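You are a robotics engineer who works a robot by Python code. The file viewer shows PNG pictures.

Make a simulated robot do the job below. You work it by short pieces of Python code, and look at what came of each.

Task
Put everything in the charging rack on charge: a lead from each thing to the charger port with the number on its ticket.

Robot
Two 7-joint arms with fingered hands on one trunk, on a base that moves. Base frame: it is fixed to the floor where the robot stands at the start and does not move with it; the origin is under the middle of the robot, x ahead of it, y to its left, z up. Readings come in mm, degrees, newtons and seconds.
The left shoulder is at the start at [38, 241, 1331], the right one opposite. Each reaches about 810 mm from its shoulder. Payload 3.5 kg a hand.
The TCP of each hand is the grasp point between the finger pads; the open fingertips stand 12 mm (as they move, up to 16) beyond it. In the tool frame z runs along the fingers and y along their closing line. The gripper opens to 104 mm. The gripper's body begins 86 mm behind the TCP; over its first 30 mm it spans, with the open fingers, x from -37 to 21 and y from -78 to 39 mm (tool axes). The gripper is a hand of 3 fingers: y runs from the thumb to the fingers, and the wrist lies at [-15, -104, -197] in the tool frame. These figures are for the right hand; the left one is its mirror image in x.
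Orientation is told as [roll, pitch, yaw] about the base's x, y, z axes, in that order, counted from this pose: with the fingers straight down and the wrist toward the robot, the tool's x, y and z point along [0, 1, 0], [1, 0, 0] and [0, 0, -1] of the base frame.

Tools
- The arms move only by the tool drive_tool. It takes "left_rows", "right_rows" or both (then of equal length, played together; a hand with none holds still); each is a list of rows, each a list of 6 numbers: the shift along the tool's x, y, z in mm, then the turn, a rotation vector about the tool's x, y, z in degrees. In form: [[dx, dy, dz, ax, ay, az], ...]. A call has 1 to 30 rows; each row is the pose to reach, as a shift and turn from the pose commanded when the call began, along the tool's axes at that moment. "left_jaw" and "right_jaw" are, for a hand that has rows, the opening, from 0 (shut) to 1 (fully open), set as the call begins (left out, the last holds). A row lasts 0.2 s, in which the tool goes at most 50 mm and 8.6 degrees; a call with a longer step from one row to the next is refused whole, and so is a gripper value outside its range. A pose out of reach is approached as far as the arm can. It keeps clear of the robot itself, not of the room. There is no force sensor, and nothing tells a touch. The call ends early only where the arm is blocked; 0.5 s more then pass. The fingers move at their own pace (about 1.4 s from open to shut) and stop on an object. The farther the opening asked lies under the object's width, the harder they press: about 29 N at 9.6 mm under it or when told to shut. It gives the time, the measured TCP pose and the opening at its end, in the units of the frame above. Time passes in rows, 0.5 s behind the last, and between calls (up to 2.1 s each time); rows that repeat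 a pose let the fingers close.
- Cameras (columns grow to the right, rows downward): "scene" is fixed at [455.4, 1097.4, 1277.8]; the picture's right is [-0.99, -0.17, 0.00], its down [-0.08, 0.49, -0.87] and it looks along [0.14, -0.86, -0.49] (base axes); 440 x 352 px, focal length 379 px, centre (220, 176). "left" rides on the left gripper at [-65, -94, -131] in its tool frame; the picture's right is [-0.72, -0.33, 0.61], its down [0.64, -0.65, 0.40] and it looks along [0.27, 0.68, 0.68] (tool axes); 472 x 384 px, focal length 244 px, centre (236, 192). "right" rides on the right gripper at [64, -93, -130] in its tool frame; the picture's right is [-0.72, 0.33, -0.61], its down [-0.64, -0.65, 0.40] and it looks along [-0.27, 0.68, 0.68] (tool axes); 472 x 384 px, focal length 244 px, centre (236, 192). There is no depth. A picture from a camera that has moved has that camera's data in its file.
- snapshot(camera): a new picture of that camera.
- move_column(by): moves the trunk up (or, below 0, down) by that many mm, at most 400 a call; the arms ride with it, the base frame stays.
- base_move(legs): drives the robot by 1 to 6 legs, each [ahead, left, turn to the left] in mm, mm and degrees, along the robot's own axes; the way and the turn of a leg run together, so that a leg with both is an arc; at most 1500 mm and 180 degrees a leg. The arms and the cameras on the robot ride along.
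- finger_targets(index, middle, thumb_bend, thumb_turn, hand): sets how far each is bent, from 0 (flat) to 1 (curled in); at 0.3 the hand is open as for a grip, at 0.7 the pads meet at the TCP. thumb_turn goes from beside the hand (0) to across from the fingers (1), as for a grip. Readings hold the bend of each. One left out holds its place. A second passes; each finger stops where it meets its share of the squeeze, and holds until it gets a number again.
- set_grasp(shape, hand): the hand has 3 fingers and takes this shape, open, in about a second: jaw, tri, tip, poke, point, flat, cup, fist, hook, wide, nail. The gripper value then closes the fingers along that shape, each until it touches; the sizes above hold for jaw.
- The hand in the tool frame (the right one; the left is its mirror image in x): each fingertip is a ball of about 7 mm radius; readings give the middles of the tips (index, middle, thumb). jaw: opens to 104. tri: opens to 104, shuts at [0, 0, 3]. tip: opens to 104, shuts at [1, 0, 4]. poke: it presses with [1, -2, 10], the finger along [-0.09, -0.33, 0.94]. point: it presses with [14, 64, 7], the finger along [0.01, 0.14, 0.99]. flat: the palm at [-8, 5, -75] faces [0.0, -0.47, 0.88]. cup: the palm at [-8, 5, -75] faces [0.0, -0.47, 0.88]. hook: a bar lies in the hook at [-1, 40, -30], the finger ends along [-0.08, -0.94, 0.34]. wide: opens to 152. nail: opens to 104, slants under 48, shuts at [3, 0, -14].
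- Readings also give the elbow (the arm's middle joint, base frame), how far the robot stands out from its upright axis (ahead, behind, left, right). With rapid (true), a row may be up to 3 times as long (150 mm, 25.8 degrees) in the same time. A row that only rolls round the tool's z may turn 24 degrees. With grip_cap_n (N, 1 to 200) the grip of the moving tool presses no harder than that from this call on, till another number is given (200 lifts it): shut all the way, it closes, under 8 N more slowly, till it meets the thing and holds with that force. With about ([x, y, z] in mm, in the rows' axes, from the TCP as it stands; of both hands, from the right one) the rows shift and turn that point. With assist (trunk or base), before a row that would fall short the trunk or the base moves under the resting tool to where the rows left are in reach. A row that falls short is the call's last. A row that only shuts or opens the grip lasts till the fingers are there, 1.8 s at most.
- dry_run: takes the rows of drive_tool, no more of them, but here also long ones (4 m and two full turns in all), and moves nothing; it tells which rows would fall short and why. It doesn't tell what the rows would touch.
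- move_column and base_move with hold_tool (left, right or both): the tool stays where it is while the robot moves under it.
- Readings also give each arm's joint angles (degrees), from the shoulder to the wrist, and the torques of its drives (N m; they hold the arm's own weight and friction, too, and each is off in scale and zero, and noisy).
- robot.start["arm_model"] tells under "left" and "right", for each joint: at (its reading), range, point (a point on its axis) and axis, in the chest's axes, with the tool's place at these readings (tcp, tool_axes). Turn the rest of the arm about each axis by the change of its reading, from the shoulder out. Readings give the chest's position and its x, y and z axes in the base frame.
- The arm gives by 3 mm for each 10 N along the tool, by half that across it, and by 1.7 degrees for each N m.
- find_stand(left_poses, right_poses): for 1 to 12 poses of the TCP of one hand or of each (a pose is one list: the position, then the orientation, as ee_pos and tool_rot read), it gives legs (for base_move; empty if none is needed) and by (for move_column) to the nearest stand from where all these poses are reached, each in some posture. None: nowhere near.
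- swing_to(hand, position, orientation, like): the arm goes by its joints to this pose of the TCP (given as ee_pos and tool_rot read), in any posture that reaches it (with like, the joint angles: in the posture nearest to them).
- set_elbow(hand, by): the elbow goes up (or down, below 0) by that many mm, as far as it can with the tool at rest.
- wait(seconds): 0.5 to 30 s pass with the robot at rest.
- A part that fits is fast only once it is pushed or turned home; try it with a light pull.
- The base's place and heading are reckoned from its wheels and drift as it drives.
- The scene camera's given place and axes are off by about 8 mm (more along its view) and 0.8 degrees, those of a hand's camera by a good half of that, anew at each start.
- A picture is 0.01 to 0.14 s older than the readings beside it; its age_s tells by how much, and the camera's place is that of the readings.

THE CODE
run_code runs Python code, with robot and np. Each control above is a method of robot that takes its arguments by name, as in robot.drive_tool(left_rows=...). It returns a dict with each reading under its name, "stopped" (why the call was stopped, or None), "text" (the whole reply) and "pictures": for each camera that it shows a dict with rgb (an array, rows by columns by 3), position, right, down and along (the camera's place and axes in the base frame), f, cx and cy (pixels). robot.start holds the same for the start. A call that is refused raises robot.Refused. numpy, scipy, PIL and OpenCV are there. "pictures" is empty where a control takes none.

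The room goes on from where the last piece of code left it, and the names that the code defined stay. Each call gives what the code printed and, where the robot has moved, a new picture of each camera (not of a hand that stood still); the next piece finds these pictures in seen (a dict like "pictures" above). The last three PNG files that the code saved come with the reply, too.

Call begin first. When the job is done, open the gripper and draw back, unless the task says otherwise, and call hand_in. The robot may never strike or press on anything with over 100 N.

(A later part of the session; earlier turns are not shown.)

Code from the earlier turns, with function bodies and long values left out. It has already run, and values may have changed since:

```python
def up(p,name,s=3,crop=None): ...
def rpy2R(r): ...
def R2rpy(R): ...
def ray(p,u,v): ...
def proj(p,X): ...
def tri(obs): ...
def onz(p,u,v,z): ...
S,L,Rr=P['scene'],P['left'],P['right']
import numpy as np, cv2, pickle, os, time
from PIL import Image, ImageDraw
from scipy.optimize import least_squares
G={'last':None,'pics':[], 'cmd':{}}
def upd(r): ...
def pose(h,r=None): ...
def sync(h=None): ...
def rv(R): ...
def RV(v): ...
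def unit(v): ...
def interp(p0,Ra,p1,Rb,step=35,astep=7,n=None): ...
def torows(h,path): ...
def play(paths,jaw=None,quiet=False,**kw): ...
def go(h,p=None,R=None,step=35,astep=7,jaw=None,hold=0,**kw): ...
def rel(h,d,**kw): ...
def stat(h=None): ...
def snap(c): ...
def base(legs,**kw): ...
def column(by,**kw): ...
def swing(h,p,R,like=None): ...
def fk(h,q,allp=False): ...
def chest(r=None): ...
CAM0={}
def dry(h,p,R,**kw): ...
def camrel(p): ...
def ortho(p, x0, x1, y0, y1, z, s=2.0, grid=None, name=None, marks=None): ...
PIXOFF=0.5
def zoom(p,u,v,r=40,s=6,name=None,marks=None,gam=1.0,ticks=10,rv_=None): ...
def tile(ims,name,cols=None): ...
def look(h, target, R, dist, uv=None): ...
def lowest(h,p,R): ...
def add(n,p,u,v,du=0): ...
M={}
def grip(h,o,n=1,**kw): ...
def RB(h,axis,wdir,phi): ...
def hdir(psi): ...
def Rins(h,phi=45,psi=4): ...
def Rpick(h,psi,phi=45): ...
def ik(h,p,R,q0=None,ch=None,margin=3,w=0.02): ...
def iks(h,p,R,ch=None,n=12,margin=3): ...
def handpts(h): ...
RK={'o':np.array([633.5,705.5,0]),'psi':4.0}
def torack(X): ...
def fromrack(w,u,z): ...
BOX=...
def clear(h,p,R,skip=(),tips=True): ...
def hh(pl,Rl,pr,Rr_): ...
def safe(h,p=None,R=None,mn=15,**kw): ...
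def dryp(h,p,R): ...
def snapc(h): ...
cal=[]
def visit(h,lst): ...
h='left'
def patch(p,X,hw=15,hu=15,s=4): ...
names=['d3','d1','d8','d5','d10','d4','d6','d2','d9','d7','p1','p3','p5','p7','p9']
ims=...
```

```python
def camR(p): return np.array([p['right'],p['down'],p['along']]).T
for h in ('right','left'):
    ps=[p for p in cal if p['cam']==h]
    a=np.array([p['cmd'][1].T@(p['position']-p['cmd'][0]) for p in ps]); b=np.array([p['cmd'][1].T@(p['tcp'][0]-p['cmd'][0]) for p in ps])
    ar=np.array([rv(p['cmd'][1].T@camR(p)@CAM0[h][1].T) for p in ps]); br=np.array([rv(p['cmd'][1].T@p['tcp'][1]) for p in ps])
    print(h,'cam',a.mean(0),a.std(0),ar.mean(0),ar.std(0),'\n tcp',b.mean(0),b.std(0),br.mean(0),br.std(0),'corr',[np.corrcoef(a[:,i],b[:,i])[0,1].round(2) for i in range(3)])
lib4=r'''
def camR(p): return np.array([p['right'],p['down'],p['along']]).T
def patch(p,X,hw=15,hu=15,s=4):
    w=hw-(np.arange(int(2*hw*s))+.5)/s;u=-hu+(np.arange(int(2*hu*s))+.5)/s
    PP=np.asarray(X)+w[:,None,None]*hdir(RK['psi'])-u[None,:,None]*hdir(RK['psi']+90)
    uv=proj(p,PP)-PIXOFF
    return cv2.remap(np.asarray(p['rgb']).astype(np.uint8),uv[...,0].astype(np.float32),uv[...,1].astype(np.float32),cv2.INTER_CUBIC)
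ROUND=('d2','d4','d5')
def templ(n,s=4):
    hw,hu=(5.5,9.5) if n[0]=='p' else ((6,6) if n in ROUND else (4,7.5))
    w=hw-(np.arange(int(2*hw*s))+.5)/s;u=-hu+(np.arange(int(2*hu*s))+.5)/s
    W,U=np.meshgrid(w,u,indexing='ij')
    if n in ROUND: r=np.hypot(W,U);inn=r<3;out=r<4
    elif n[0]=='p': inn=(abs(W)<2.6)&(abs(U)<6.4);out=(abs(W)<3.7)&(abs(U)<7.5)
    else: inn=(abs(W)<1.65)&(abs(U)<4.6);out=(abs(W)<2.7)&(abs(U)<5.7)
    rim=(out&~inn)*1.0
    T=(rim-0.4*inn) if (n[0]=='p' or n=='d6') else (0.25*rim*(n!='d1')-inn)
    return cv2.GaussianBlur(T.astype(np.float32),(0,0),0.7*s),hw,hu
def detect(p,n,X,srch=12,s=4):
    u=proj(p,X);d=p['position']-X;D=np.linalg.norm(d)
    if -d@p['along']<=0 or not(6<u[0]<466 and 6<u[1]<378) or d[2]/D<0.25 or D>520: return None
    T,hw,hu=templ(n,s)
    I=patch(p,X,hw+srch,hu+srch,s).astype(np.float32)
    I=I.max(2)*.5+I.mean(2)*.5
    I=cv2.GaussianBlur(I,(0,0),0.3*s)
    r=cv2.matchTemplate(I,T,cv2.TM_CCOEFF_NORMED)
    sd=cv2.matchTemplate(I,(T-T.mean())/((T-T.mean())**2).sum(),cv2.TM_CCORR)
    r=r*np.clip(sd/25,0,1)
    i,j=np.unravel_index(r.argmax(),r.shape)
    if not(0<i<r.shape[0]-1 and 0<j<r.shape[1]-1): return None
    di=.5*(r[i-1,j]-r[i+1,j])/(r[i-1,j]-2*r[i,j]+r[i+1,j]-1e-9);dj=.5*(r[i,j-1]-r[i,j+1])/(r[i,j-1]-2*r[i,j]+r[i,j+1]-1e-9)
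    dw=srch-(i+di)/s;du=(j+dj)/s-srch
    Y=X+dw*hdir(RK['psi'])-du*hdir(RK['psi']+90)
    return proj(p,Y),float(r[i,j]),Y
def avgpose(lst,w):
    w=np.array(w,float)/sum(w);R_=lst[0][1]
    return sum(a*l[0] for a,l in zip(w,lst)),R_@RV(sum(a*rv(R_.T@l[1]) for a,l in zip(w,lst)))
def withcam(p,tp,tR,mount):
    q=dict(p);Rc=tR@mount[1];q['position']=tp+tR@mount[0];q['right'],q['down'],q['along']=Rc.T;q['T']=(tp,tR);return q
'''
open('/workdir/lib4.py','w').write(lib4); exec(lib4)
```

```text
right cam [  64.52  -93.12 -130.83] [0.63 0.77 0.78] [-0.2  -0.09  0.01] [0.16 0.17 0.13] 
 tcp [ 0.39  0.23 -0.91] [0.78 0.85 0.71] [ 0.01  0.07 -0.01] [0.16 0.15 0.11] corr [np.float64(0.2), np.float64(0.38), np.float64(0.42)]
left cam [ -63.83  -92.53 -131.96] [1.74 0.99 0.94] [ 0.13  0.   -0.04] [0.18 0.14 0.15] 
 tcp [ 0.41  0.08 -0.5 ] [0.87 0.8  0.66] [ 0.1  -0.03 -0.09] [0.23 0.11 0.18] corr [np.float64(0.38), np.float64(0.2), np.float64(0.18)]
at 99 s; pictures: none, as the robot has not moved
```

```python
ps=[p for p in cal if p['cam']=='left']
print(np.array([p['cmd'][1].T@(p['position']-p['cmd'][0]) for p in ps])[:,0])
NOM={'right':(np.array([64.1,-93.3,-130.]),RV([-.2,-.16,.02])@CAM0['right'][1]),'left':(np.array([-64.3,-92.7,-131.4]),RV([.03,.03,.05])@CAM0['left'][1])}
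def orthon(R):
    u,s,vt=np.linalg.svd(R);return u@vt
NOM={h:(t,orthon(R)) for h,(t,R) in NOM.items()}
def bestpose(p):
    h=p['cam'];Rt=orthon(camR(p))@NOM[h][1].T;tp=p['position']-p['tcp'][1]@NOM[h][0]
    c=(p['cmd'][0]+p['cmd'][1]@np.array([0,0,-0.6]),p['cmd'][1])
    return avgpose([p['tcp'],(tp,Rt),c],[1,1,1.5])
for p in cal: p['T0']=bestpose(p)
MOUNT=dict(NOM);ALL=sorted(M)
def BA(obs,pics,free_pose=False):
    global MOUNT
    def unpack(x):
        m={h:(NOM[h][0]+x[6*i:6*i+3],RV(x[6*i+3:6*i+6])@NOM[h][1]) for i,h in enumerate(('right','left'))}
        F={n:x[12+3*i:15+3*i] for i,n in enumerate(ALL)}
        return m,F,x[72:].reshape(-1,6)
    by={}
    for k,n,uv in obs: by.setdefault(k,[]).append((n,uv))
    def res(x):
        m,F,D=unpack(x);r=[]
        for k,l in by.items():
            p=pics[k];tp,tR=p['T0']
            if free_pose: tp=tp+D[k,:3];tR=RV(D[k,3:])@tR
            q=withcam(p,tp,tR,m[p['cam']])
            r.append((proj(q,np.array([F[n] for n,_ in l]))-np.array([u for _,u in l])).ravel()/(0.25 if free_pose else 0.7))
        r.append(x[:12]/np.array([5,5,5,.6,.6,.6]*2))
        r.append((x[12:72]-np.concatenate([M[n] for n in ALL]))/100)
        if free_pose:r.append((D/np.array([.45,.45,.45,.1,.1,.1])).ravel())
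        return np.concatenate(r)
    x0=np.r_[np.concatenate([np.r_[MOUNT[h][0]-NOM[h][0],rv(MOUNT[h][1]@NOM[h][1].T)] for h in ('right','left')]),np.concatenate([M[n] for n in ALL]),np.zeros(6*len(pics) if free_pose else 0)]
    s=least_squares(res,x0,loss='soft_l1' if not free_pose else 'cauchy',f_scale=1.5,max_nfev=40)
    m,F,D=unpack(s.x);MOUNT=m;M.update(F)
    e=s.fun[:2*len(obs)].reshape(-1,2)*(0.25 if free_pose else 0.7);e=np.linalg.norm(e,axis=1)
    print(len(obs),'median',np.median(e).round(2),'p90',np.percentile(e,90).round(2),s.x[:12]);return s,D
for it,sr in enumerate((14,8,4,3)):
    obs=[]
    for k,p in enumerate(cal):
        q=withcam(p,*p['T0'],MOUNT[p['cam']])
        for n in ALL:
            d=detect(q,n,M[n],sr)
            if d and d[1]>0.62: obs.append((k,n,d[0]))
    s,D=BA(obs,cal,it==3)
for n in sorted(M,key=lambda s:(s[0],int(s[1:]))):print(n,M[n],sum(o[1]==n for o in obs))
print(D.std(0))
```

```text
[-62.49 -61.94 -62.11 -63.3  -61.93 -62.49 -64.01 -62.34 -64.76 -64.35 -65.51 -65.3  -65.77 -68.15 -62.94]
254 median 0.32 p90 0.86 [  7.58 -10.46  -5.22   0.07  -0.26   0.47  -1.3   -6.17  -5.01   0.02  -0.01  -0.29]
291 median 0.33 p90 0.79 [  7.41 -10.3   -5.25   0.09  -0.24   0.41  -1.25  -6.11  -4.99   0.03  -0.03  -0.3 ]
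291 median 0.33 p90 0.79 [  7.41 -10.3   -5.25   0.09  -0.24   0.4   -1.25  -6.11  -4.99   0.03  -0.03  -0.3 ]
291 median 0.06 p90 0.14 [  7.71 -10.21  -5.     0.09  -0.28   0.45  -1.19  -6.18  -4.67  -0.    -0.04  -0.29]
d1 [689.76 599.89 889.93] 17
d2 [773.1  509.57 964.98] 16
d3 [683.18 695.63 901.98] 11
d4 [759.91 700.93 964.96] 8
d5 [702.96 408.49 891.99] 20
d6 [766.53 605.23 974.93] 6
d7 [786.37 317.96 962.94] 7
d8 [696.34 504.2  902.05] 20
d9 [779.71 413.8  974.96] 10
d10 [709.54 312.61 902.01] 12
p1 [628.33 706.7  789.96] 11
p2 [631.44 660.9  790.03] 13
p3 [634.61 615.   789.93] 20
p4 [637.75 569.16 790.03] 20
p5 [640.87 523.27 790.05] 19
p6 [644.04 477.44 790.02] 18
p7 [647.21 431.55 789.93] 19
p8 [650.35 385.63 790.04] 19
p9 [653.52 339.81 789.95] 13
p10 [656.66 293.9  790.1 ] 12
[0.28 0.29 0.2  0.05 0.05 0.04]
at 99 s; pictures: none, as the robot has not moved
```

```python
RK['o']=np.array([M['p1'][0],M['p1'][1],0]);d=M['p10']-M['p1'];RK['psi']=float(np.degrees(np.arctan2(d[0],-d[1])))
MR={n:torack(M[n]) for n in M}
for n in sorted(M,key=lambda s:(s[0],int(s[1:]))):print(n,MR[n],end='; ')
pickle.dump((MR,MOUNT,NOM,RK,CAM0),open('/workdir/cal.pkl','wb'))
RK0=dict(RK)
lib5=r'''
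def bestpose(p):
    h=p['cam'];Rt=orthon(camR(p))@NOM[h][1].T;tp=p['position']-p['tcp'][1]@NOM[h][0]
    c=(p['cmd'][0]+p['cmd'][1]@np.array([0,0,-0.6]),p['cmd'][1])
    if np.linalg.norm(c[0]-p['tcp'][0])>3.2 or G.get('synced',{}).get(h): return avgpose([p['tcp'],(tp,Rt)],[1,1])
    return avgpose([p['tcp'],(tp,Rt),c],[1,1,1.5])
def shot(h):
    p=snap(h);p['cmd']=G['cmd'][h];p['T0']=bestpose(p)
    return withcam(p,*p['T0'],MOUNT[h])
def mark(h,X,p): return [proj(p,x) for x in X]
'''
open('/workdir/lib5.py','w').write(lib5); exec(lib5)
safe('right',[680,230,1060],rpy2R([10,15,20]));safe('left',[680,700,1060],rpy2R([-10,15,-20]))
base([[30,-520,0]]);stat()
safe('right',[690,-230,900],rpy2R([10,25,0]));a=shot('right')
safe('left',[690,130,960],rpy2R([-10,25,0]));b=shot('left')
ortho(a,560,920,-400,100,742,2.4,50,'a.png');ortho(b,560,920,-250,250,742,2.4,50,'b.png');
```

```text
d1 [ 53.98 110.77 889.93]; d2 [130.94 206.59 964.98]; d3 [ 53.96  14.8  901.98]; d4 [130.88  14.77 964.96]; d5 [ 54.03 302.63 891.99]; d6 [130.93 110.7  974.93]; d7 [131.05 398.66 962.94]; d8 [ 53.99 206.69 902.05]; d9 [130.96 302.59 974.96]; d10 [ 54.03 398.73 902.01]; p1 [  0.     0.   789.96]; p2 [ -0.03  45.9  790.03]; p3 [ -0.01  91.92 789.93]; p4 [ -0.02 137.87 790.03]; p5 [ -0.05 183.86 790.05]; p6 [ -0.02 229.8  790.02]; p7 [ -0.01 275.8  789.93]; p8 [ -0.02 321.82 790.04]; p9 [  0.01 367.76 789.95]; p10 [ -0.   413.77 790.1 ]; left [ 708.6  179.  1059.6] [ -9.9  14.9 -19.9] open 32.5 err [0. 0. 0.] [0. 0. 0.] q [ 88.  61. -96. 113.  78. -59.  39.]
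right [ 707.1 -292.4 1060.1] [ 9.8 14.8 19.7] open 31.7 err [0. 0. 0.] [0. 0. 0.] q [ 57.  60. -57. 112.  72. -74.  31.]
base [278.0, -49.9, -0.3] chest [292.9, -47.8, 1332.0] [0.9988, -0.0027, -0.0486] out [502.0, 240.0, 558.0, 561.0] t 108.0
at 111 s; pictures: scene, right, left, a.png, b.png
```

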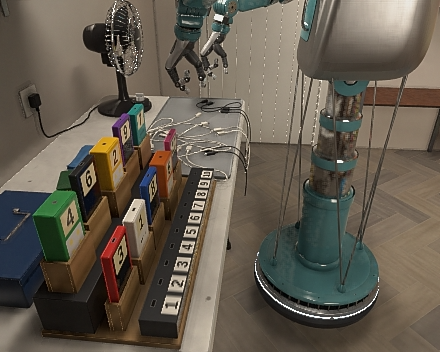

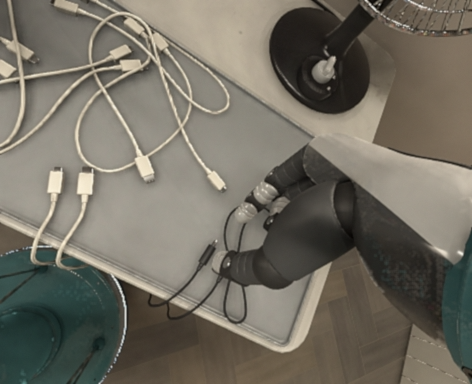

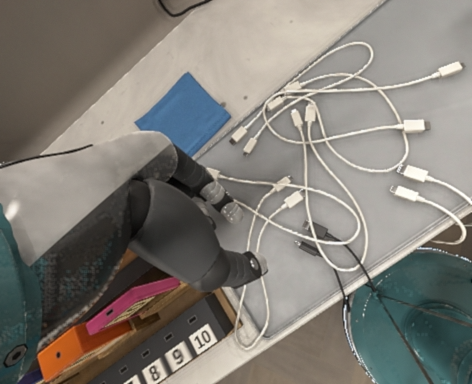

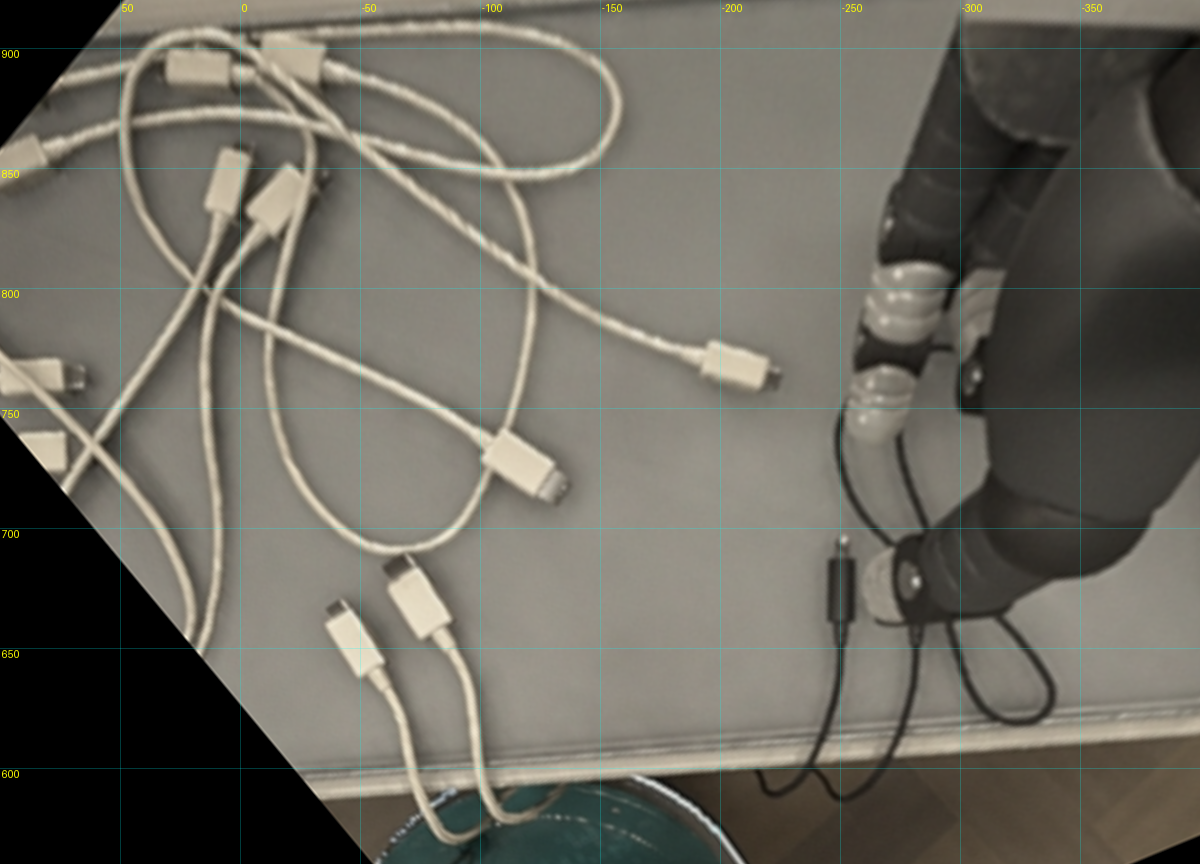

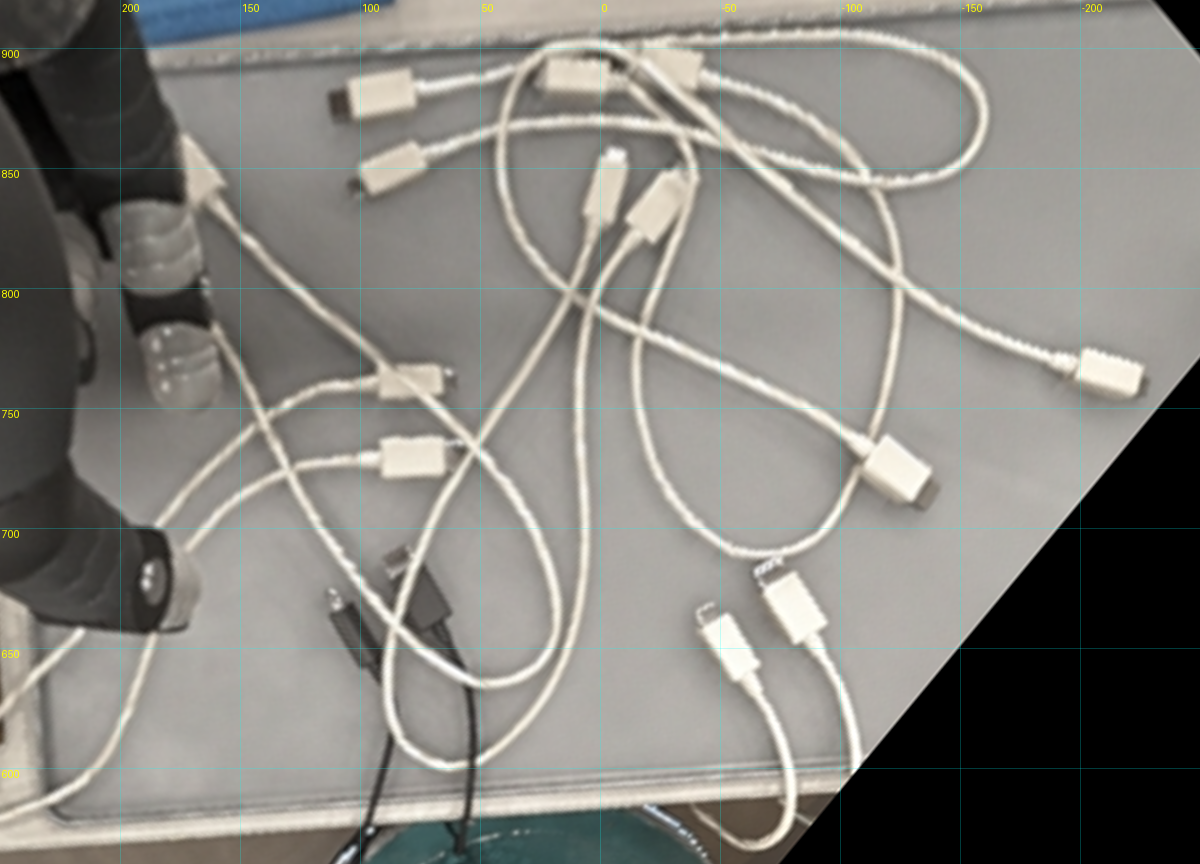

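```python
BOX['table']=([-80,-80,690],[560,1250,750])
rel('left',[0,0,130]);rel('right',[0,0,120])
column(-100);stat()
T=np.array([662,-63,748.]);pl=[]
for R,uv in [(Rpick('right',60,45),(190,200)),(rpy2R([0,15,0]),(170,190)),(rpy2R([10,0,-30]),(170,190))]:
    p=look('right',T,R,215,uv);print(p,dryp('right',p,R),clear('right',p,R),hh(*G['cmd']['left'],p,R))
```

```text
left [689.4 127.3 992.7] [-10.   25.2   0. ] open 32.5 err [0. 0. 0.] [0. 0. 0.] q [ 69.  51. -62. 120.  71. -91.  68.]
right [ 689.8 -230.1  921.3] [10.3 24.9  0.3] open 31.7 err [0. 0. 0.] [0. 0. 0.] q [ 46.  44. -46. 116.  56. -94.  58.]
base [278.0, -50.4, -0.3] chest [313.5, -49.9, 1232.7] [0.9943, -0.0027, -0.1065] out [488.0, 240.0, 528.0, 510.0] t 115.6
[607.23 -90.79 754.3 ] every row is in reach (-5.5, 'table', 11) 257.8969366139092
[ 643.34 -113.16  799.44] every row is in reach (33.0, 'table', 11) 169.1298040222808
[606.27 -96.86 783.46] every row is in reach (22.5, 'table', 11) 171.38934374993855
at 116 s; pictures: scene, right, left
```

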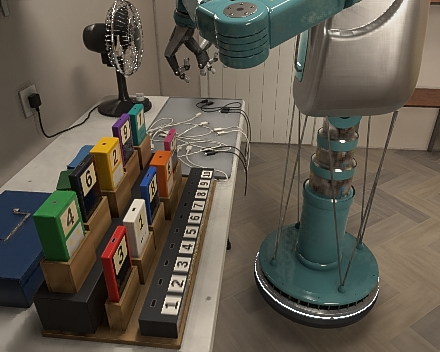

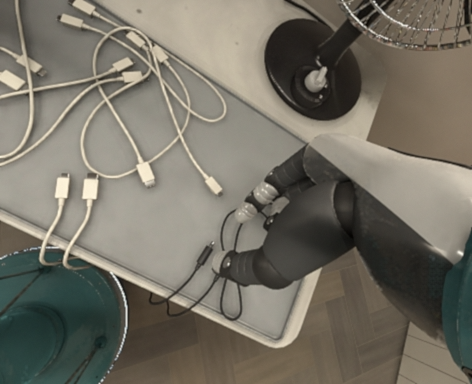

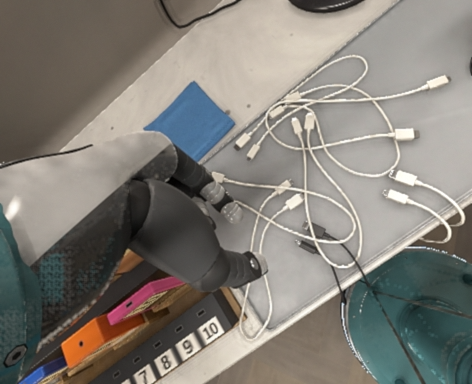

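```python
safe('left',[690,200,1030],rpy2R([-10,20,0]))
for p,R in [([643,-113,795],rpy2R([0,15,0])),([606,-97,783],rpy2R([10,0,-30])),([630,-100,780],Rpick('right',60,45)),([650,-85,780],Rpick('right',30,45))]:
    t=dryp('right',p,R)
    if not t.startswith('every'): print(t);continue
    safe('right',p,R);pl.append(shot('right'));stat('right')
tile([zoom(p,*proj(p,T),r=45,s=6) for p in pl],'a.png',2)
```

```text
right [ 642.6 -111.4  792.6] [-0.3 15.1 -0.1] open 31.7 err [-0.4  1.6 -2.4] [-0.29  0.1  -0.02] q [ 38.  24. -69. 111.  17. -92.  71.]
right [606.1 -97.7 780.2] [  9.9   0.1 -30. ] open 31.7 err [ 0.1 -0.7 -2.8] [-0.04  0.14  0.  ] q [  23.   18.  -75.  114.  -18. -102.  104.]
right [ 629.5 -101.   777.1] [ 45.    0.1 -30. ] open 31.7 err [-0.5 -1.  -2.9] [0.05 0.09 0.  ] q [ 14.  34. -74. 114. -37. -62. 138.]
right [649.4 -84.8 777.1] [ 45.    0.1 -60. ] open 31.7 err [-0.6  0.2 -2.9] [0.09 0.05 0.  ] q [  9.  12. -68. 101. -48. -86. 145.]
at 123 s; pictures: scene, right, left, a.png
```

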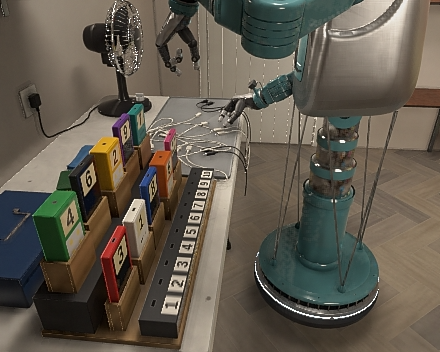

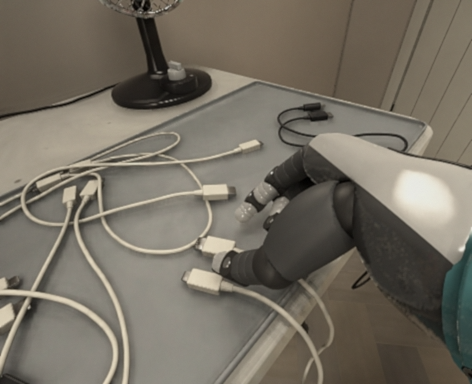

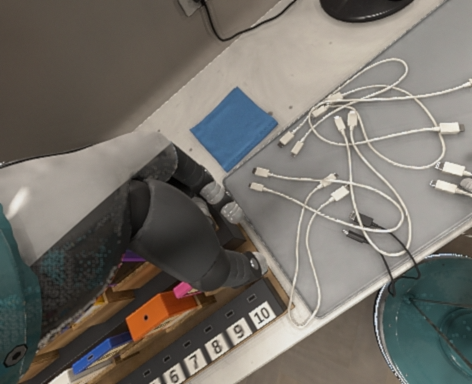

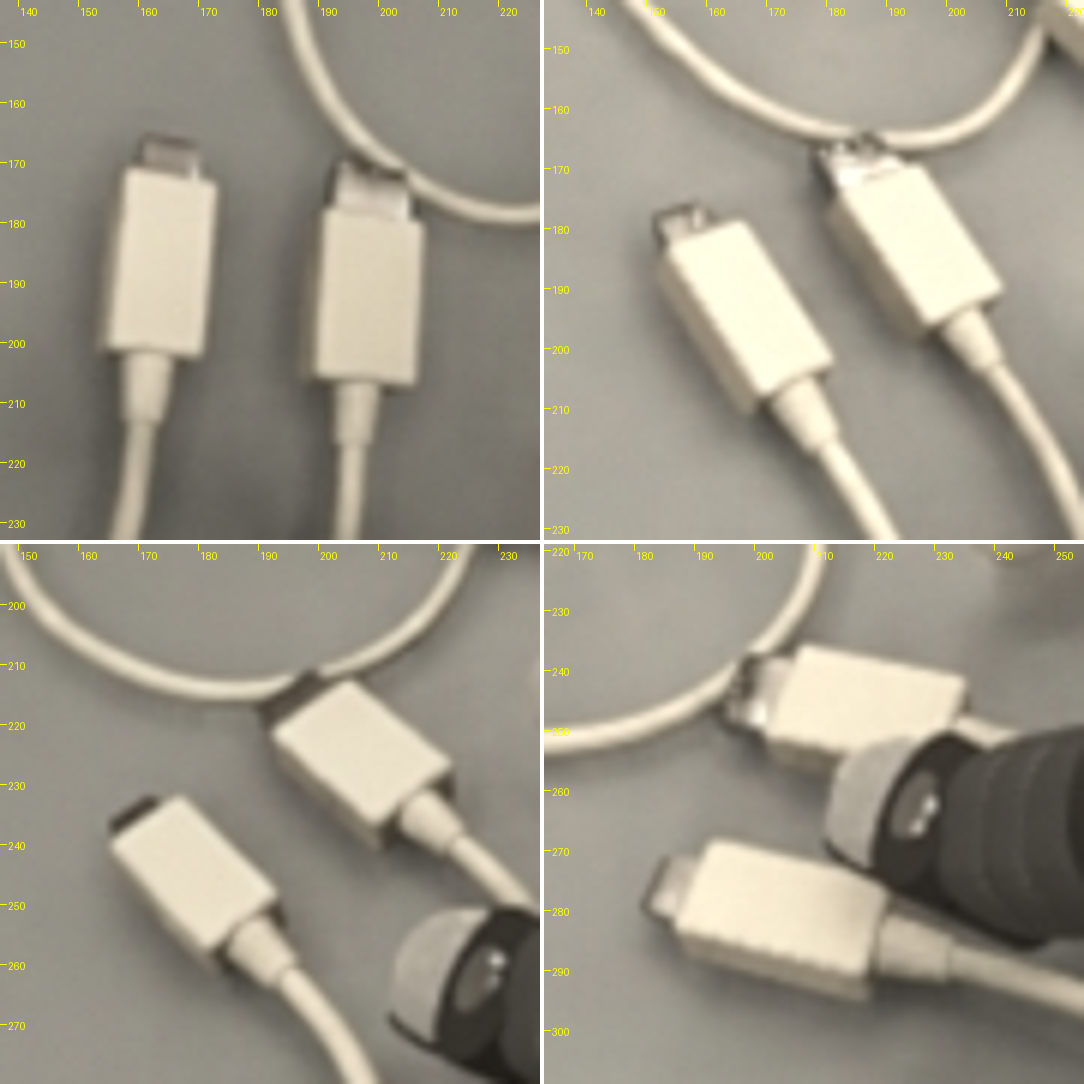

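```python
def tp(k,x,y):
    u=proj(pl[k],T);return (pl[k],int(round(u[0]-45))+(x-544*(k%2))/6,int(round(u[1]-45))+(y-544*(k//2))/6)
C_={'sFL':[(0,126,167),(1,668,255),(2,112,843),(3,677,922)],'sFR':[(0,217,183),(1,746,221),(2,181,797),(3,714,839)],'sRR':[(0,201,355),(1,833,362),(2,277,895)],'sRL':[(0,109,348),(1,762,400),(2,207,950),(3,862,968)],'sRLb':[(1,747,413),(2,220,974),(3,866,997)],
'aFL':[(0,325,205),(1,842,195),(2,273,730),(3,766,728)],'aFR':[(0,424,222),(1,922,163),(2,351,680),(3,803,644)],'aRR':[(0,415,383),(1,1002,291),(2,451,763),(3,966,679)],'aRL':[(0,316,376),(1,929,325),(2,372,822)],'aRLb':[(1,916,340),(2,380,848)],
'stL':[(0,143,134),(1,654,212),(2,108,824),(3,643,900)],'stR':[(0,197,141),(1,700,202),(2,152,795),(3,668,856)],'atL':[(0,336,157),(1,812,150),(2,257,706),(3,722,705)],'atR':[(0,405,170),(1,876,131),(2,312,670),(3,745,655)]}
X={}
for n,l in C_.items(): X[n],e=tri([tp(*a) for a in l]);print(n,X[n],e)
for s in 'sa':
    f=(X[s+'FL']+X[s+'FR'])/2;r=(X[s+'RL']+X[s+'RR'])/2;t=(X[s+'tL']+X[s+'tR'])/2;ax=unit(f-r)
    print(s,'W',np.linalg.norm(X[s+'FL']-X[s+'FR']),np.linalg.norm(X[s+'RL']-X[s+'RR']),'L',np.linalg.norm(f-r),'tip',(t-f)@ax,np.linalg.norm(X[s+'tL']-X[s+'tR']),'c',(f+r)/2,'psi',np.degrees(np.arctan2(ax[1],ax[0])))
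lib6=r'''
G['var']={'left':1.,'right':1.};G['contact']={'left':False,'right':False}
def sync(h=None):
    for k in ([h] if h else ['left','right']): G['cmd'][k]=pose(k);G['var'][k]=1.5
def meas(h,r):
    l=[pose(h,r)]
    if h in r.get('pictures',{}):
        p=r['pictures'][h];l.append((p['position']-l[0][1]@NOM[h][0],orthon(camR(p))@NOM[h][1].T))
    return avgpose(l,[1,.6][:len(l)])
def fuse(h,r,moved):
    m=meas(h,r);c=G['cmd'][h];G['meas'][h]=m
    if G['contact'][h] or np.linalg.norm(m[0]-c[0])>5.5: return
    v=G['var'][h]+min(0.25,0.01+moved/400);k=v/(v+0.6);G['var'][h]=v*(1-k)
    G['cmd'][h]=avgpose([c,m],[1-k,k])
G['meas']={}
def play(paths,jaw=None,quiet=False,**kw):
    n=max(len(p) for p in paths.values())
    paths={h:p+[p[-1]]*(n-len(p)) for h,p in paths.items()}
    st0=dict(G['cmd'])
    for i in range(0,n,30):
        a=dict(kw)
        for h,p in paths.items():
            a[h+'_rows']=torows(h,p[i:i+30])
            if jaw and h in jaw and i==0: a[h+'_jaw']=float(jaw[h])
        r=upd(robot.drive_tool(**a))
        for h,p in paths.items(): G['cmd'][h]=p[i:i+30][-1]
        if r['stopped']:
            print('STOPPED:',r['stopped']); 
            for h in paths: sync(h)
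            raise Exception('stopped')
    for h in paths:
        fuse(h,r,np.linalg.norm(st0[h][0]-G['cmd'][h][0])+3*np.linalg.norm(rv(st0[h][1].T@G['cmd'][h][1])))
        if np.linalg.norm(G['meas'][h][0]-G['cmd'][h][0])>12: print('OFF',h,G['meas'][h][0]-G['cmd'][h][0],r['text'][:300]);raise Exception('off')
    return r
def shot(h):
    p=snap(h);p['cmd']=G['cmd'][h]
    m=meas(h,dict(G['last'],pictures={h:p}))
    p['T0']=m if (G['contact'][h] or np.linalg.norm(m[0]-p['cmd'][0])>4) else avgpose([p['cmd'],m],[3,1])
    return withcam(p,*p['T0'],MOUNT[h])
'''
open('/workdir/lib6.py','w').write(lib6); exec(lib6)
```

```text
sFL [657.73 -39.81 753.67] [1.79, 1.56, 1.16, 1.01]
sFR [664.61 -50.03 753.53] [1.21, 1.1, 0.65, 0.75]
sRR [643.45 -63.08 753.44] [1.09, 0.43, 0.69]
sRL [636.77 -53.08 753.68] [1.47, 1.09, 0.8, 1.65]
sRLb [638.75 -53.49 744.73] [0.64, 0.12, 0.81]
aFL [672.69 -64.25 754.48] [1.78, 1.27, 1.15, 0.9]
aFR [681.73 -77.29 753.45] [1.23, 1.11, 0.67, 0.82]
aRR [660.91 -90.28 752.85] [1.01, 0.59, 0.81, 0.63]
aRL [651.28 -77.41 754.7 ] [1.12, 0.21, 1.05]
aRLb [652.67 -78.33 747.52] [0.08, 0.08]
stL [664.78 -38.35 750.99] [1.72, 0.56, 0.9, 1.08]
stR [669.43 -44.61 749.48] [1.55, 0.92, 0.81, 0.35]
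atL [681.9  -61.62 751.36] [1.99, 0.46, 0.94, 1.73]
atR [688.06 -70.84 750.84] [1.54, 1.1, 0.93, 0.82]
s W 12.327133580131873 12.027138397607084 L 24.834756229919343 tip 6.850583944920002 7.949366461776239 c [650.64 -51.5  753.58] psi 31.997422738098212
a W 15.904109951551414 16.17804227876659 L 24.839934805876215 tip 8.969365719492258 11.101322698929012 c [666.65 -77.31 753.87] psi 31.780384920972953
at 123 s; pictures: none, as the robot has not moved
```

```python
lib7=r'''
from scipy import ndimage as ndi
from scipy.optimize import minimize
PL={'A':dict(W=16.,L=25.,T=8.,tw=12.,tt=4.5,tl=9.),'C':dict(W=12.3,L=25.,T=8.5,tw=8.3,tt=2.6,tl=6.8),'B':dict(W=11.,L=25.,T=11.,tw=5.5,tt=5.5,tl=9.,rnd=1)}
def boxedges(x0,x1,W,T,cam,skipback=False):
    lo=np.array([x0,-W/2,-T/2]);hi=np.array([x1,W/2,T/2]);E=[]
    vis=lambda ax,s:(cam[ax]>hi[ax]) if s else (cam[ax]<lo[ax])
    for ax in range(3):
        b,c=(ax+1)%3,(ax+2)%3
        for sb in (0,1):
            for sc in (0,1):
                v=int(vis(b,sb))+int(vis(c,sc))
                if v==0: continue
                A=np.zeros(3);A[b]=(lo,hi)[sb][b];A[c]=(lo,hi)[sc][c];B=A.copy();A[ax]=lo[ax];B[ax]=hi[ax]
                if skipback and ax!=0 and A[0]==x0: continue
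                E.append((A,B,1.0 if v==1 else 0.6))
    return E
def cyledges(x0,x1,r,cam,ends=(0,1)):
    v=unit([0,cam[1],cam[2]]);n=np.array([0,-v[2],v[1]]);E=[]
    for s in(1,-1):E.append((np.array([x0,0,0])+s*r*n,np.array([x1,0,0])+s*r*n,1.))
    for e in ends:
        x=(x0,x1)[e];facing=(cam[0]>x) if e else (cam[0]<x)
        ang=np.radians(np.arange(-90,(271 if facing else 91),30))
        P=[np.array([x,0,0])+r*(np.cos(t)*v+np.sin(t)*n) for t in ang]
        E+=[(P[i],P[i+1],.8) for i in range(len(P)-1)]
    return E
def plugedges(d,cam):
    h=d['L']/2
    if d.get('rnd'): return cyledges(-h,h,d['W']/2,cam),cyledges(h,h+d['tl'],d['tw']/2,cam,(1,))
    return boxedges(-h,h,d['W'],d['T'],cam),boxedges(h,h+d['tl'],d['tw'],d['tt'],cam,True)
def hidden(P,cam,d):
    lo=np.array([-d['L']/2,-d['W']/2,-d['T']/2])+.05;D=cam-P
    t1=(lo-P)/D;t2=(-lo-P)/D
    return (np.minimum(t1,t2).max(1)<np.maximum(t1,t2).min(1))&(np.maximum(t1,t2).min(1)>0)
def samples(d,cam,ds=1.0):
    P=[];D=[];w=[]
    for k,E in enumerate(plugedges(d,cam)):
        for A,B,ww in E:
            n=max(1,int(np.linalg.norm(B-A)/ds));t=(np.arange(n)+.5)/n
            if n>3:t=t[1:-1] if n>6 else t
            Q=A+t[:,None]*(B-A)
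            if k==1:Q=Q[~hidden(Q,cam,d)]
            P+=list(Q);D+=[unit(B-A)]*len(Q);w+=[ww*(0.6 if k else 1)]*len(Q)
    return np.array(P),np.array(D),np.array(w)
def grads(p,sig):
    key=('g',sig)
    if key not in p:
        I=np.asarray(p['rgb']).astype(np.float32);I=np.log(I+25)*100
        p[key]=(np.stack([ndi.gaussian_filter(I[...,c],sig,order=(0,1)) for c in range(3)],-1)*sig,np.stack([ndi.gaussian_filter(I[...,c],sig,order=(1,0)) for c in range(3)],-1)*sig)
    return p[key]
def edgescore(p,c,R,S,sig):
    P,D,w=S;X=c+P@R.T;uv=proj(p,X);t=proj(p,X+0.5*D@R.T)-uv;ln=np.linalg.norm(t,axis=1)+1e-9;t/=ln[:,None]
    gx,gy=grads(p,sig);u=(uv-PIXOFF)
    x0=np.clip(np.floor(u[:,0]).astype(int),0,470);y0=np.clip(np.floor(u[:,1]).astype(int),0,382);fx=np.clip(u[:,0]-x0,0,1)[:,None];fy=np.clip(u[:,1]-y0,0,1)[:,None]
    bi=lambda g:(g[y0,x0]*(1-fx)+g[y0,x0+1]*fx)*(1-fy)+(g[y0+1,x0]*(1-fx)+g[y0+1,x0+1]*fx)*fy
    a,b=bi(gx),bi(gy)
    n=np.sqrt(((a*t[:,1:]-b*t[:,:1])**2).mean(1));tt=np.sqrt(((a*t[:,:1]+b*t[:,1:])**2).mean(1))
    ww=w*np.minimum(ln*2,1.5)
    return float((ww*np.sqrt(np.maximum(n-0.7*tt,0)+0.3)).sum()/ww.sum())
def fitplug(views,kind,c0,R0_,sig6,starts=30,seed=0,pw=0.03,frames=None):
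    """sig6: prior sigmas along plug axes (3 shifts mm, 3 turns deg). frames: per view (t,R) carrying the plug (for a held plug)"""
    d=PL[kind];sig6=np.array(sig6,float);idx=np.nonzero(sig6)[0];c0=np.asarray(c0,float)
    frames=frames or [(np.zeros(3),np.eye(3))]*len(views)
    def un(x):
        v=np.zeros(6);v[idx]=x*sig6[idx];return c0+R0_@v[:3],R0_@RV(v[3:])
    def mk(x):
        c,R=un(x);return [samples(d,(f[1]@R).T@(p['position']-f[0]-f[1]@c)) for p,f in zip(views,frames)]
    def cost(x,SS,sig):
        c,R=un(x);return -np.mean([edgescore(p,f[0]+f[1]@c,f[1]@R,S,sig) for p,S,f in zip(views,SS,frames)])+pw*(x**2).sum()
    rs=np.random.RandomState(seed);SS=mk(np.zeros(len(idx)))
    X0=np.vstack([np.zeros(len(idx)),rs.randn(starts*30,len(idx))]);cs=[cost(x,SS,1.3) for x in X0]
    res=[]
    for i in np.argsort(cs)[:max(3,starts//6)]:
        x=X0[i]
        for sig,st in((1.3,.3),(0.7,.12)):
            SS=mk(x);r=minimize(cost,x,args=(SS,sig),method='Nelder-Mead',options=dict(initial_simplex=np.vstack([x,x+st*np.eye(len(x))]),xatol=.01,fatol=1e-3,maxfev=350));x=r.x
        res.append((r.fun,x))
    res.sort(key=lambda t:t[0]);c,R=un(res[0][1]);return c,R,round(-res[0][0],2)
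def Rflat(psi): return np.array([hdir(psi),hdir(psi+90),[0,0,1]]).T
def azim(v): return float(np.degrees(np.arctan2(v[1],v[0])))
def upright(p):
    return np.degrees(np.arctan2(-p['right'][2],-p['down'][2]))
def over(p,plugs,ctr=None,r=36,s=6,pts=(),rot=False,gam=1.0,segs=()):
    ctr=plugs[0][1] if ctr is None else ctr
    u,v=proj(p,ctr);I=zoom(p,u,v,r,s,gam=gam,ticks=0 if rot else 10);u0=int(round(u-r));v0=int(round(v-r));dr=ImageDraw.Draw(I,'RGBA')
    f=lambda X:tuple((proj(p,X)-[u0,v0])*s)
    for kind,c,R in plugs:
        P,D,w=samples(PL[kind],R.T@(p['position']-c),1.5)
        for x in P:
            a,b=f(c+R@x);dr.ellipse([a-1,b-1,a+1,b+1],fill=(255,0,0,255))
    for X in pts:
        a,b=f(X);dr.line([a-5,b,a+5,b],fill=(0,255,0,255));dr.line([a,b-5,a,b+5],fill=(0,255,0,255))
    for A,B in segs: dr.line([f(A),f(B)],fill=(0,255,255,200))
    if rot: I=I.rotate(-upright(p),Image.BICUBIC)
    return I
'''
open('/workdir/lib7.py','w').write(lib7); exec(lib7)
t0=time.time()
pl2=[withcam(p,*avgpose([p['tcp'],(p['cmd'][0]+[-.3,0,-2.7],p['cmd'][1])],[1,3]),MOUNT['right']) for p in pl]
fa=fitplug(pl2,'A',[666.6,-77.3,749],Rflat(32),[2,2,3,0,0,4]);fc=fitplug(pl2,'C',[650.6,-51.5,749],Rflat(32),[2,2,3,0,0,4])
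print(fa[0],azim(fa[1][:,0]),fa[2],fc[0],azim(fc[1][:,0]),fc[2],time.time()-t0)
for p in pl2:
    for k,f in(('A',fa),('C',fc)):
        g=fitplug([p],k,f[0],f[1],[2,2,0,0,0,3],12);print(k,g[0]-f[0],round(azim(g[1][:,0]),1),g[2],end=' | ')
    print()
tile([over(p,[('A',)+fa[:2],('C',)+fc[:2]],T,42,6) for p in pl2],'a.png',2)
```

```text
[667.14 -77.42 748.94] 32.689568599842666 2.34 [651.18 -51.36 748.61] 31.516515441299823 2.63 3.711143732070923
A [-0.28  0.2   0.  ] 32.0 2.47 | C [-0.29 -0.28  0.  ] 31.6 2.83 | 
A [-0.06 -0.37  0.  ] 32.1 2.24 | C [-0.2  -0.48  0.  ] 31.6 2.47 | 
A [ 0.22 -0.06  0.  ] 32.7 2.73 | C [ 0.27 -0.05  0.  ] 32.1 2.88 | 
A [0.14 0.52 0.  ] 32.1 2.1 | C [0.2 0.5 0. ] 31.1 2.66 |
at 123 s; pictures: a.png
```

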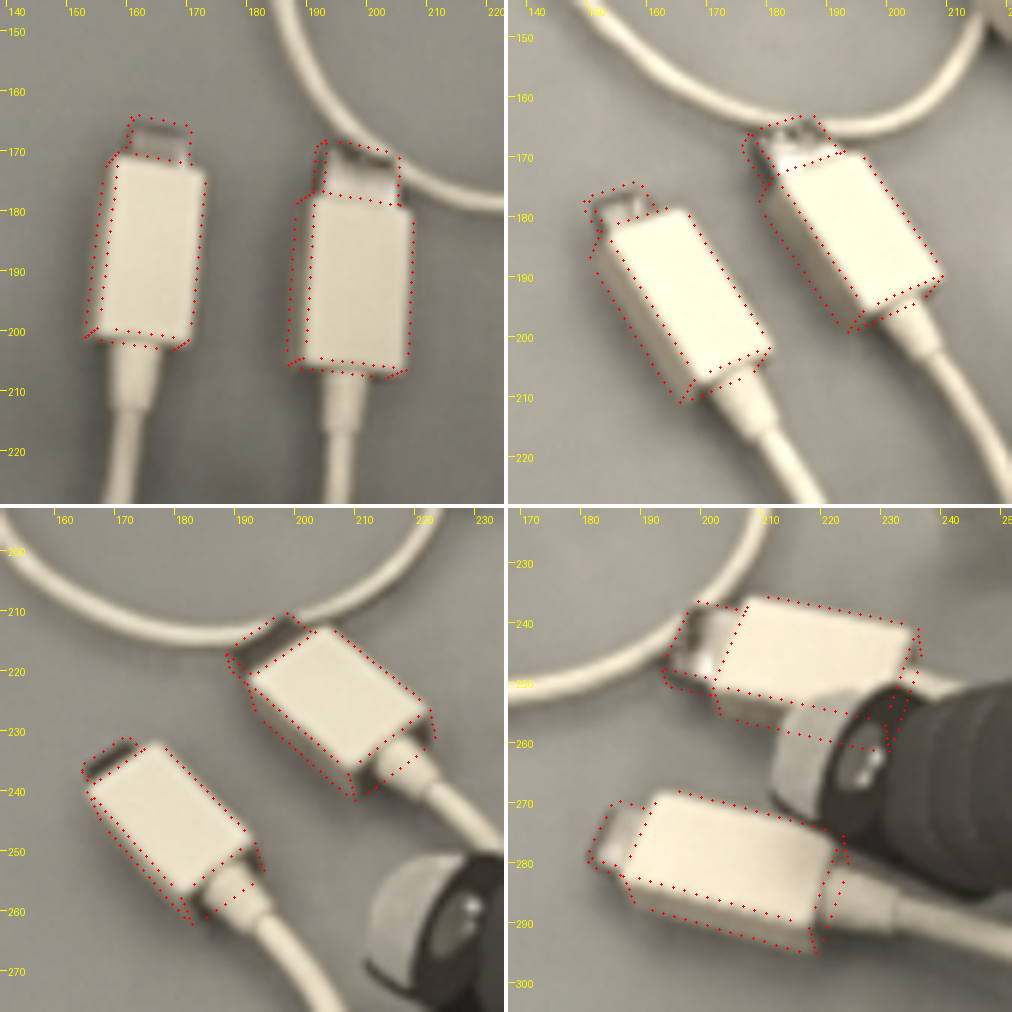

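```python
for k,f in(('A',fa),('C',fc)):
    keys=['W','L','T','tw','tl'];d0=dict(PL[k])
    def cst(x):
        d=dict(d0);d.update({n:d0[n]+x[i] for i,n in enumerate(keys)});tot=0
        for j,p in enumerate(pl2):
            c=f[0]+np.r_[x[6+2*j:8+2*j],x[5]];tot-=edgescore(p,c,f[1],samples(d,f[1].T@(p['position']-c),0.7),0.7)
        return tot/4+0.05*(x[6:]**2).sum()
    r=minimize(cst,np.zeros(14),method='Powell',bounds=[(-2,2)]*14,options=dict(xtol=.05,maxfev=900));print(k,{n:round(d0[n]+r.x[i],2) for i,n in enumerate(keys)},f[0][2]+r.x[5],-r.fun)
sync('right')
for i in range(3): rel('right',[0,0,2]);stat('right')
r=grip('right',0.22);print(r['right_opening'],r['right_fingertips'])
```

```text
A {'W': np.float64(15.39), 'L': np.float64(24.67), 'T': np.float64(6.03), 'tw': np.float64(10.76), 'tl': np.float64(7.81)} 749.8845605549924 2.4611885751017386
C {'W': np.float64(12.53), 'L': np.float64(24.51), 'T': np.float64(6.5), 'tw': np.float64(7.57), 'tl': np.float64(4.83)} 749.4394936505843 2.792898937909398
right [650.7 -85.  779.3] [ 44.8   0.2 -60. ] open 31.7 err [ 0.37 -0.06  0.06] [-0.    0.06  0.  ] q [  9.  12. -68. 102. -48. -86. 145.]
right [648.9 -85.7 781.4] [ 44.8   0.2 -60. ] open 31.7 err [-0.82 -0.43  0.09] [-0.    0.04  0.  ] q [  9.  12. -68. 102. -48. -87. 144.]
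right [649.2 -86.  784.3] [ 44.8   0.2 -60. ] open 31.7 err [-0.36 -0.51  0.68] [-0.    0.03  0.  ] q [  9.  12. -67. 102. -48. -87. 144.]
22.4 [[0.6, 15.7, 3.0], [-8.6, -4.3, -46.7], [0.0, -16.6, 1.4]]
at 126 s; pictures: scene, right
```

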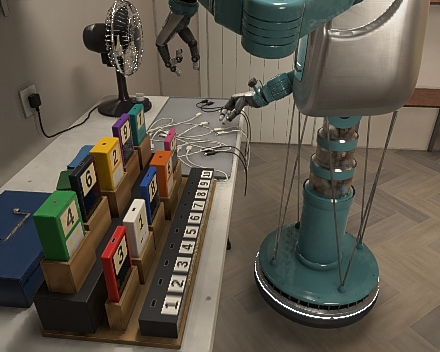

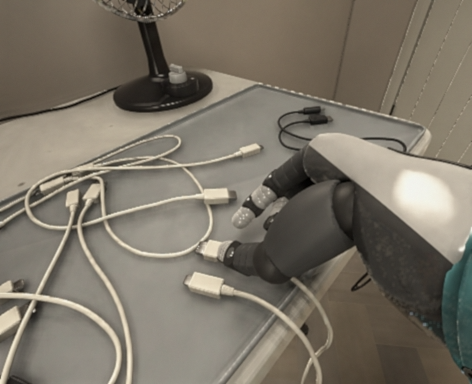

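```python
PL['A'].update(W=15.8,L=24.5,T=7.5,tw=11.5,tl=8.3);PL['C'].update(W=12.3,L=24.5,T=7.5,tw=8.,tl=5.8)
pw,Rw=np.array([760,40,830.]),Rins('left',65,20)
print(dryp('left',pw,Rw),clear('left',pw,Rw),hh(pw,Rw,*G['cmd']['right']))
pw=look('left',fa[0],rpy2R([-10,-5,-20]),270,(310,230));Rw=rpy2R([-10,-5,-20])
print(pw,dryp('left',pw,Rw),clear('left',pw,Rw),hh(pw,Rw,*G['cmd']['right']))
```

```text
every row is in reach (69.1, 'table', 11) 83.33790059202275
[646.58 -22.59 845.76] every row is in reach (83.7, 'table', 13) 8.344716410083137
at 126 s; pictures: scene
```

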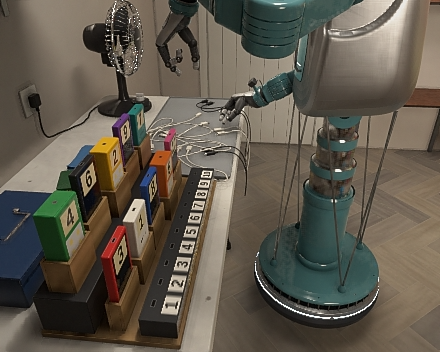

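```python
safe('left',[740,90,950],Rins('left',70,10));safe('left',[770,30,850],Rins('left',70,10));print(G['last']['left_elbow'])
h='right';c,Rp=fa[0],fa[1];psi=azim(Rp[:,0]);R=Rpick(h,psi,45)
ball=c-2*Rp[:,0];ball[2]=752
tg=ball-R@np.array([.3,0,2.5])
go(h,tg+[0,0,22],R);a=shot(h);f=fitplug([a],'A',c,Rp,[1.5,1.5,0,0,0,2],12);print(f[0]-c,f[2]);
tg[:2]+=(f[0]-c)[:2]
go(h,tg+[0,0,6],R,step=8);stat(h)
G['contact'][h]=True
for dz in (2,0,-1.5):
    r=go(h,tg+[0,0,dz],R);print(dz,G['meas'][h][0]-G['cmd'][h][0],r['right_fingertips'],r['right_joint torques'])
a=shot(h);b=shot('left')
tile([over(a,[('A',f[0],f[1])],r=45),over(b,[('A',f[0],f[1])],r=45,rot=True)],'a.png')
```

```text
[540.1, 349.9, 1071.8]
[-1.26 -1.66  0.  ] 1.47
right [662.8 -80.5 759.6] [ 44.8  -0.4 -57.5] open 23.4 err [0.2  0.54 0.03] [-0.33 -0.03 -0.14] q [ 11.  12. -68.  96. -47. -82. 147.]
2 [ 0.87  0.03 -1.36] [[-0.2, 18.6, 3.9], [-8.6, -4.3, -46.7], [1.2, -19.1, 3.3]] [4.0, -1.76, 1.27, 4.2, -0.38, 0.19, -0.07]
0 [0.57 0.03 0.64] [[-0.2, 18.6, 3.9], [-8.6, -4.3, -46.7], [1.2, -19.1, 3.3]] [2.43, -1.08, 0.82, 3.58, -0.02, 0.03, -0.17]
-1.5 [0.97 0.03 1.94] [[-0.2, 18.6, 3.9], [-8.6, -4.3, -46.7], [1.2, -19.1, 3.3]] [1.0, -0.54, 0.22, 2.2, 0.71, -0.05, -0.24]
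at 134 s; pictures: scene, right, left, a.png
```

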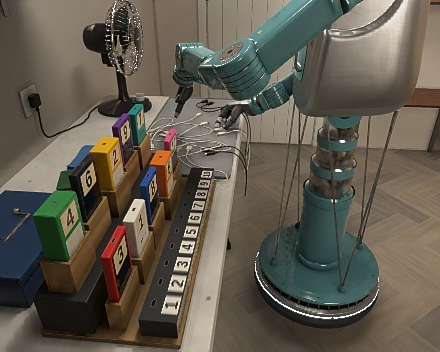

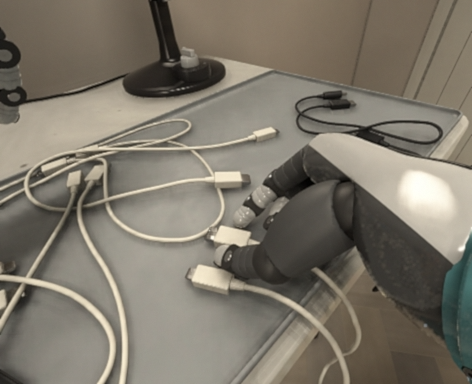

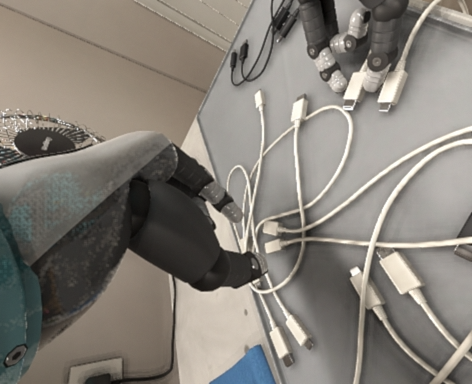

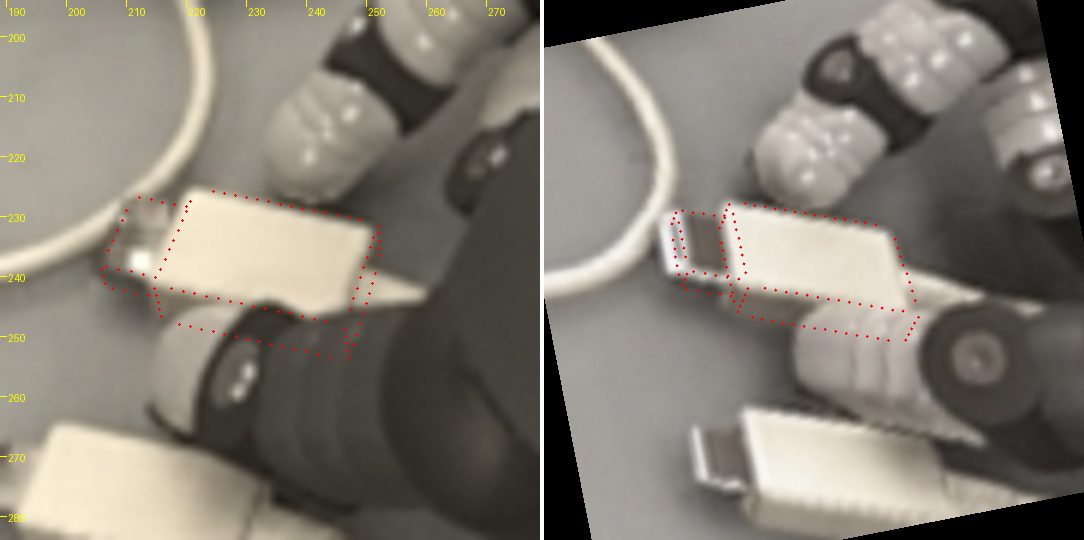

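```python
r=go(h,tg+[0,0,0.8],R);print(r['right_joint torques'])
r=grip(h,0.0);print(r['right_opening'],r['right_fingertips'],r['right_joint torques'])
a=shot(h);b=shot('left');ims=[over(a,[('A',f[0],f[1])],r=45),over(b,[('A',f[0],f[1])],r=45,rot=True)]
G['contact'][h]=False
r=rel(h,[0,0,30],step=6);print(r['right_opening'],r['right_fingertips'],r['right_joint torques'])
a=shot(h);b=shot('left');cc=f[0]+[0,0,30]
g=fitplug([a,b],'A',cc,f[1],[2,2,2,8,8,5]);print(g[0]-cc,rv(f[1].T@g[1]),g[2])
ims+=[over(a,[('A',g[0],g[1])],r=45),over(b,[('A',g[0],g[1])],r=45,rot=True)]
tile(ims,'a.png',2)
```

```text
[1.98, -1.07, 0.67, 3.43, 0.27, 0.03, -0.23]
14.0 [[1.8, 6.8, 1.3], [-9.7, -2.0, -52.7], [3.0, -7.8, 1.3]] [0.83, -0.37, -0.21, 2.64, 0.83, -0.09, -0.28]
13.3 [[2.2, 7.6, 2.4], [-9.0, -2.3, -59.9], [1.6, -7.0, 0.8]] [3.59, -1.96, 1.15, 5.01, -0.89, 0.16, 0.04]
[-2.88  0.99 -1.39] [-3.38  2.96 -1.49] 1.83
at 137 s; pictures: scene, right, a.png
```

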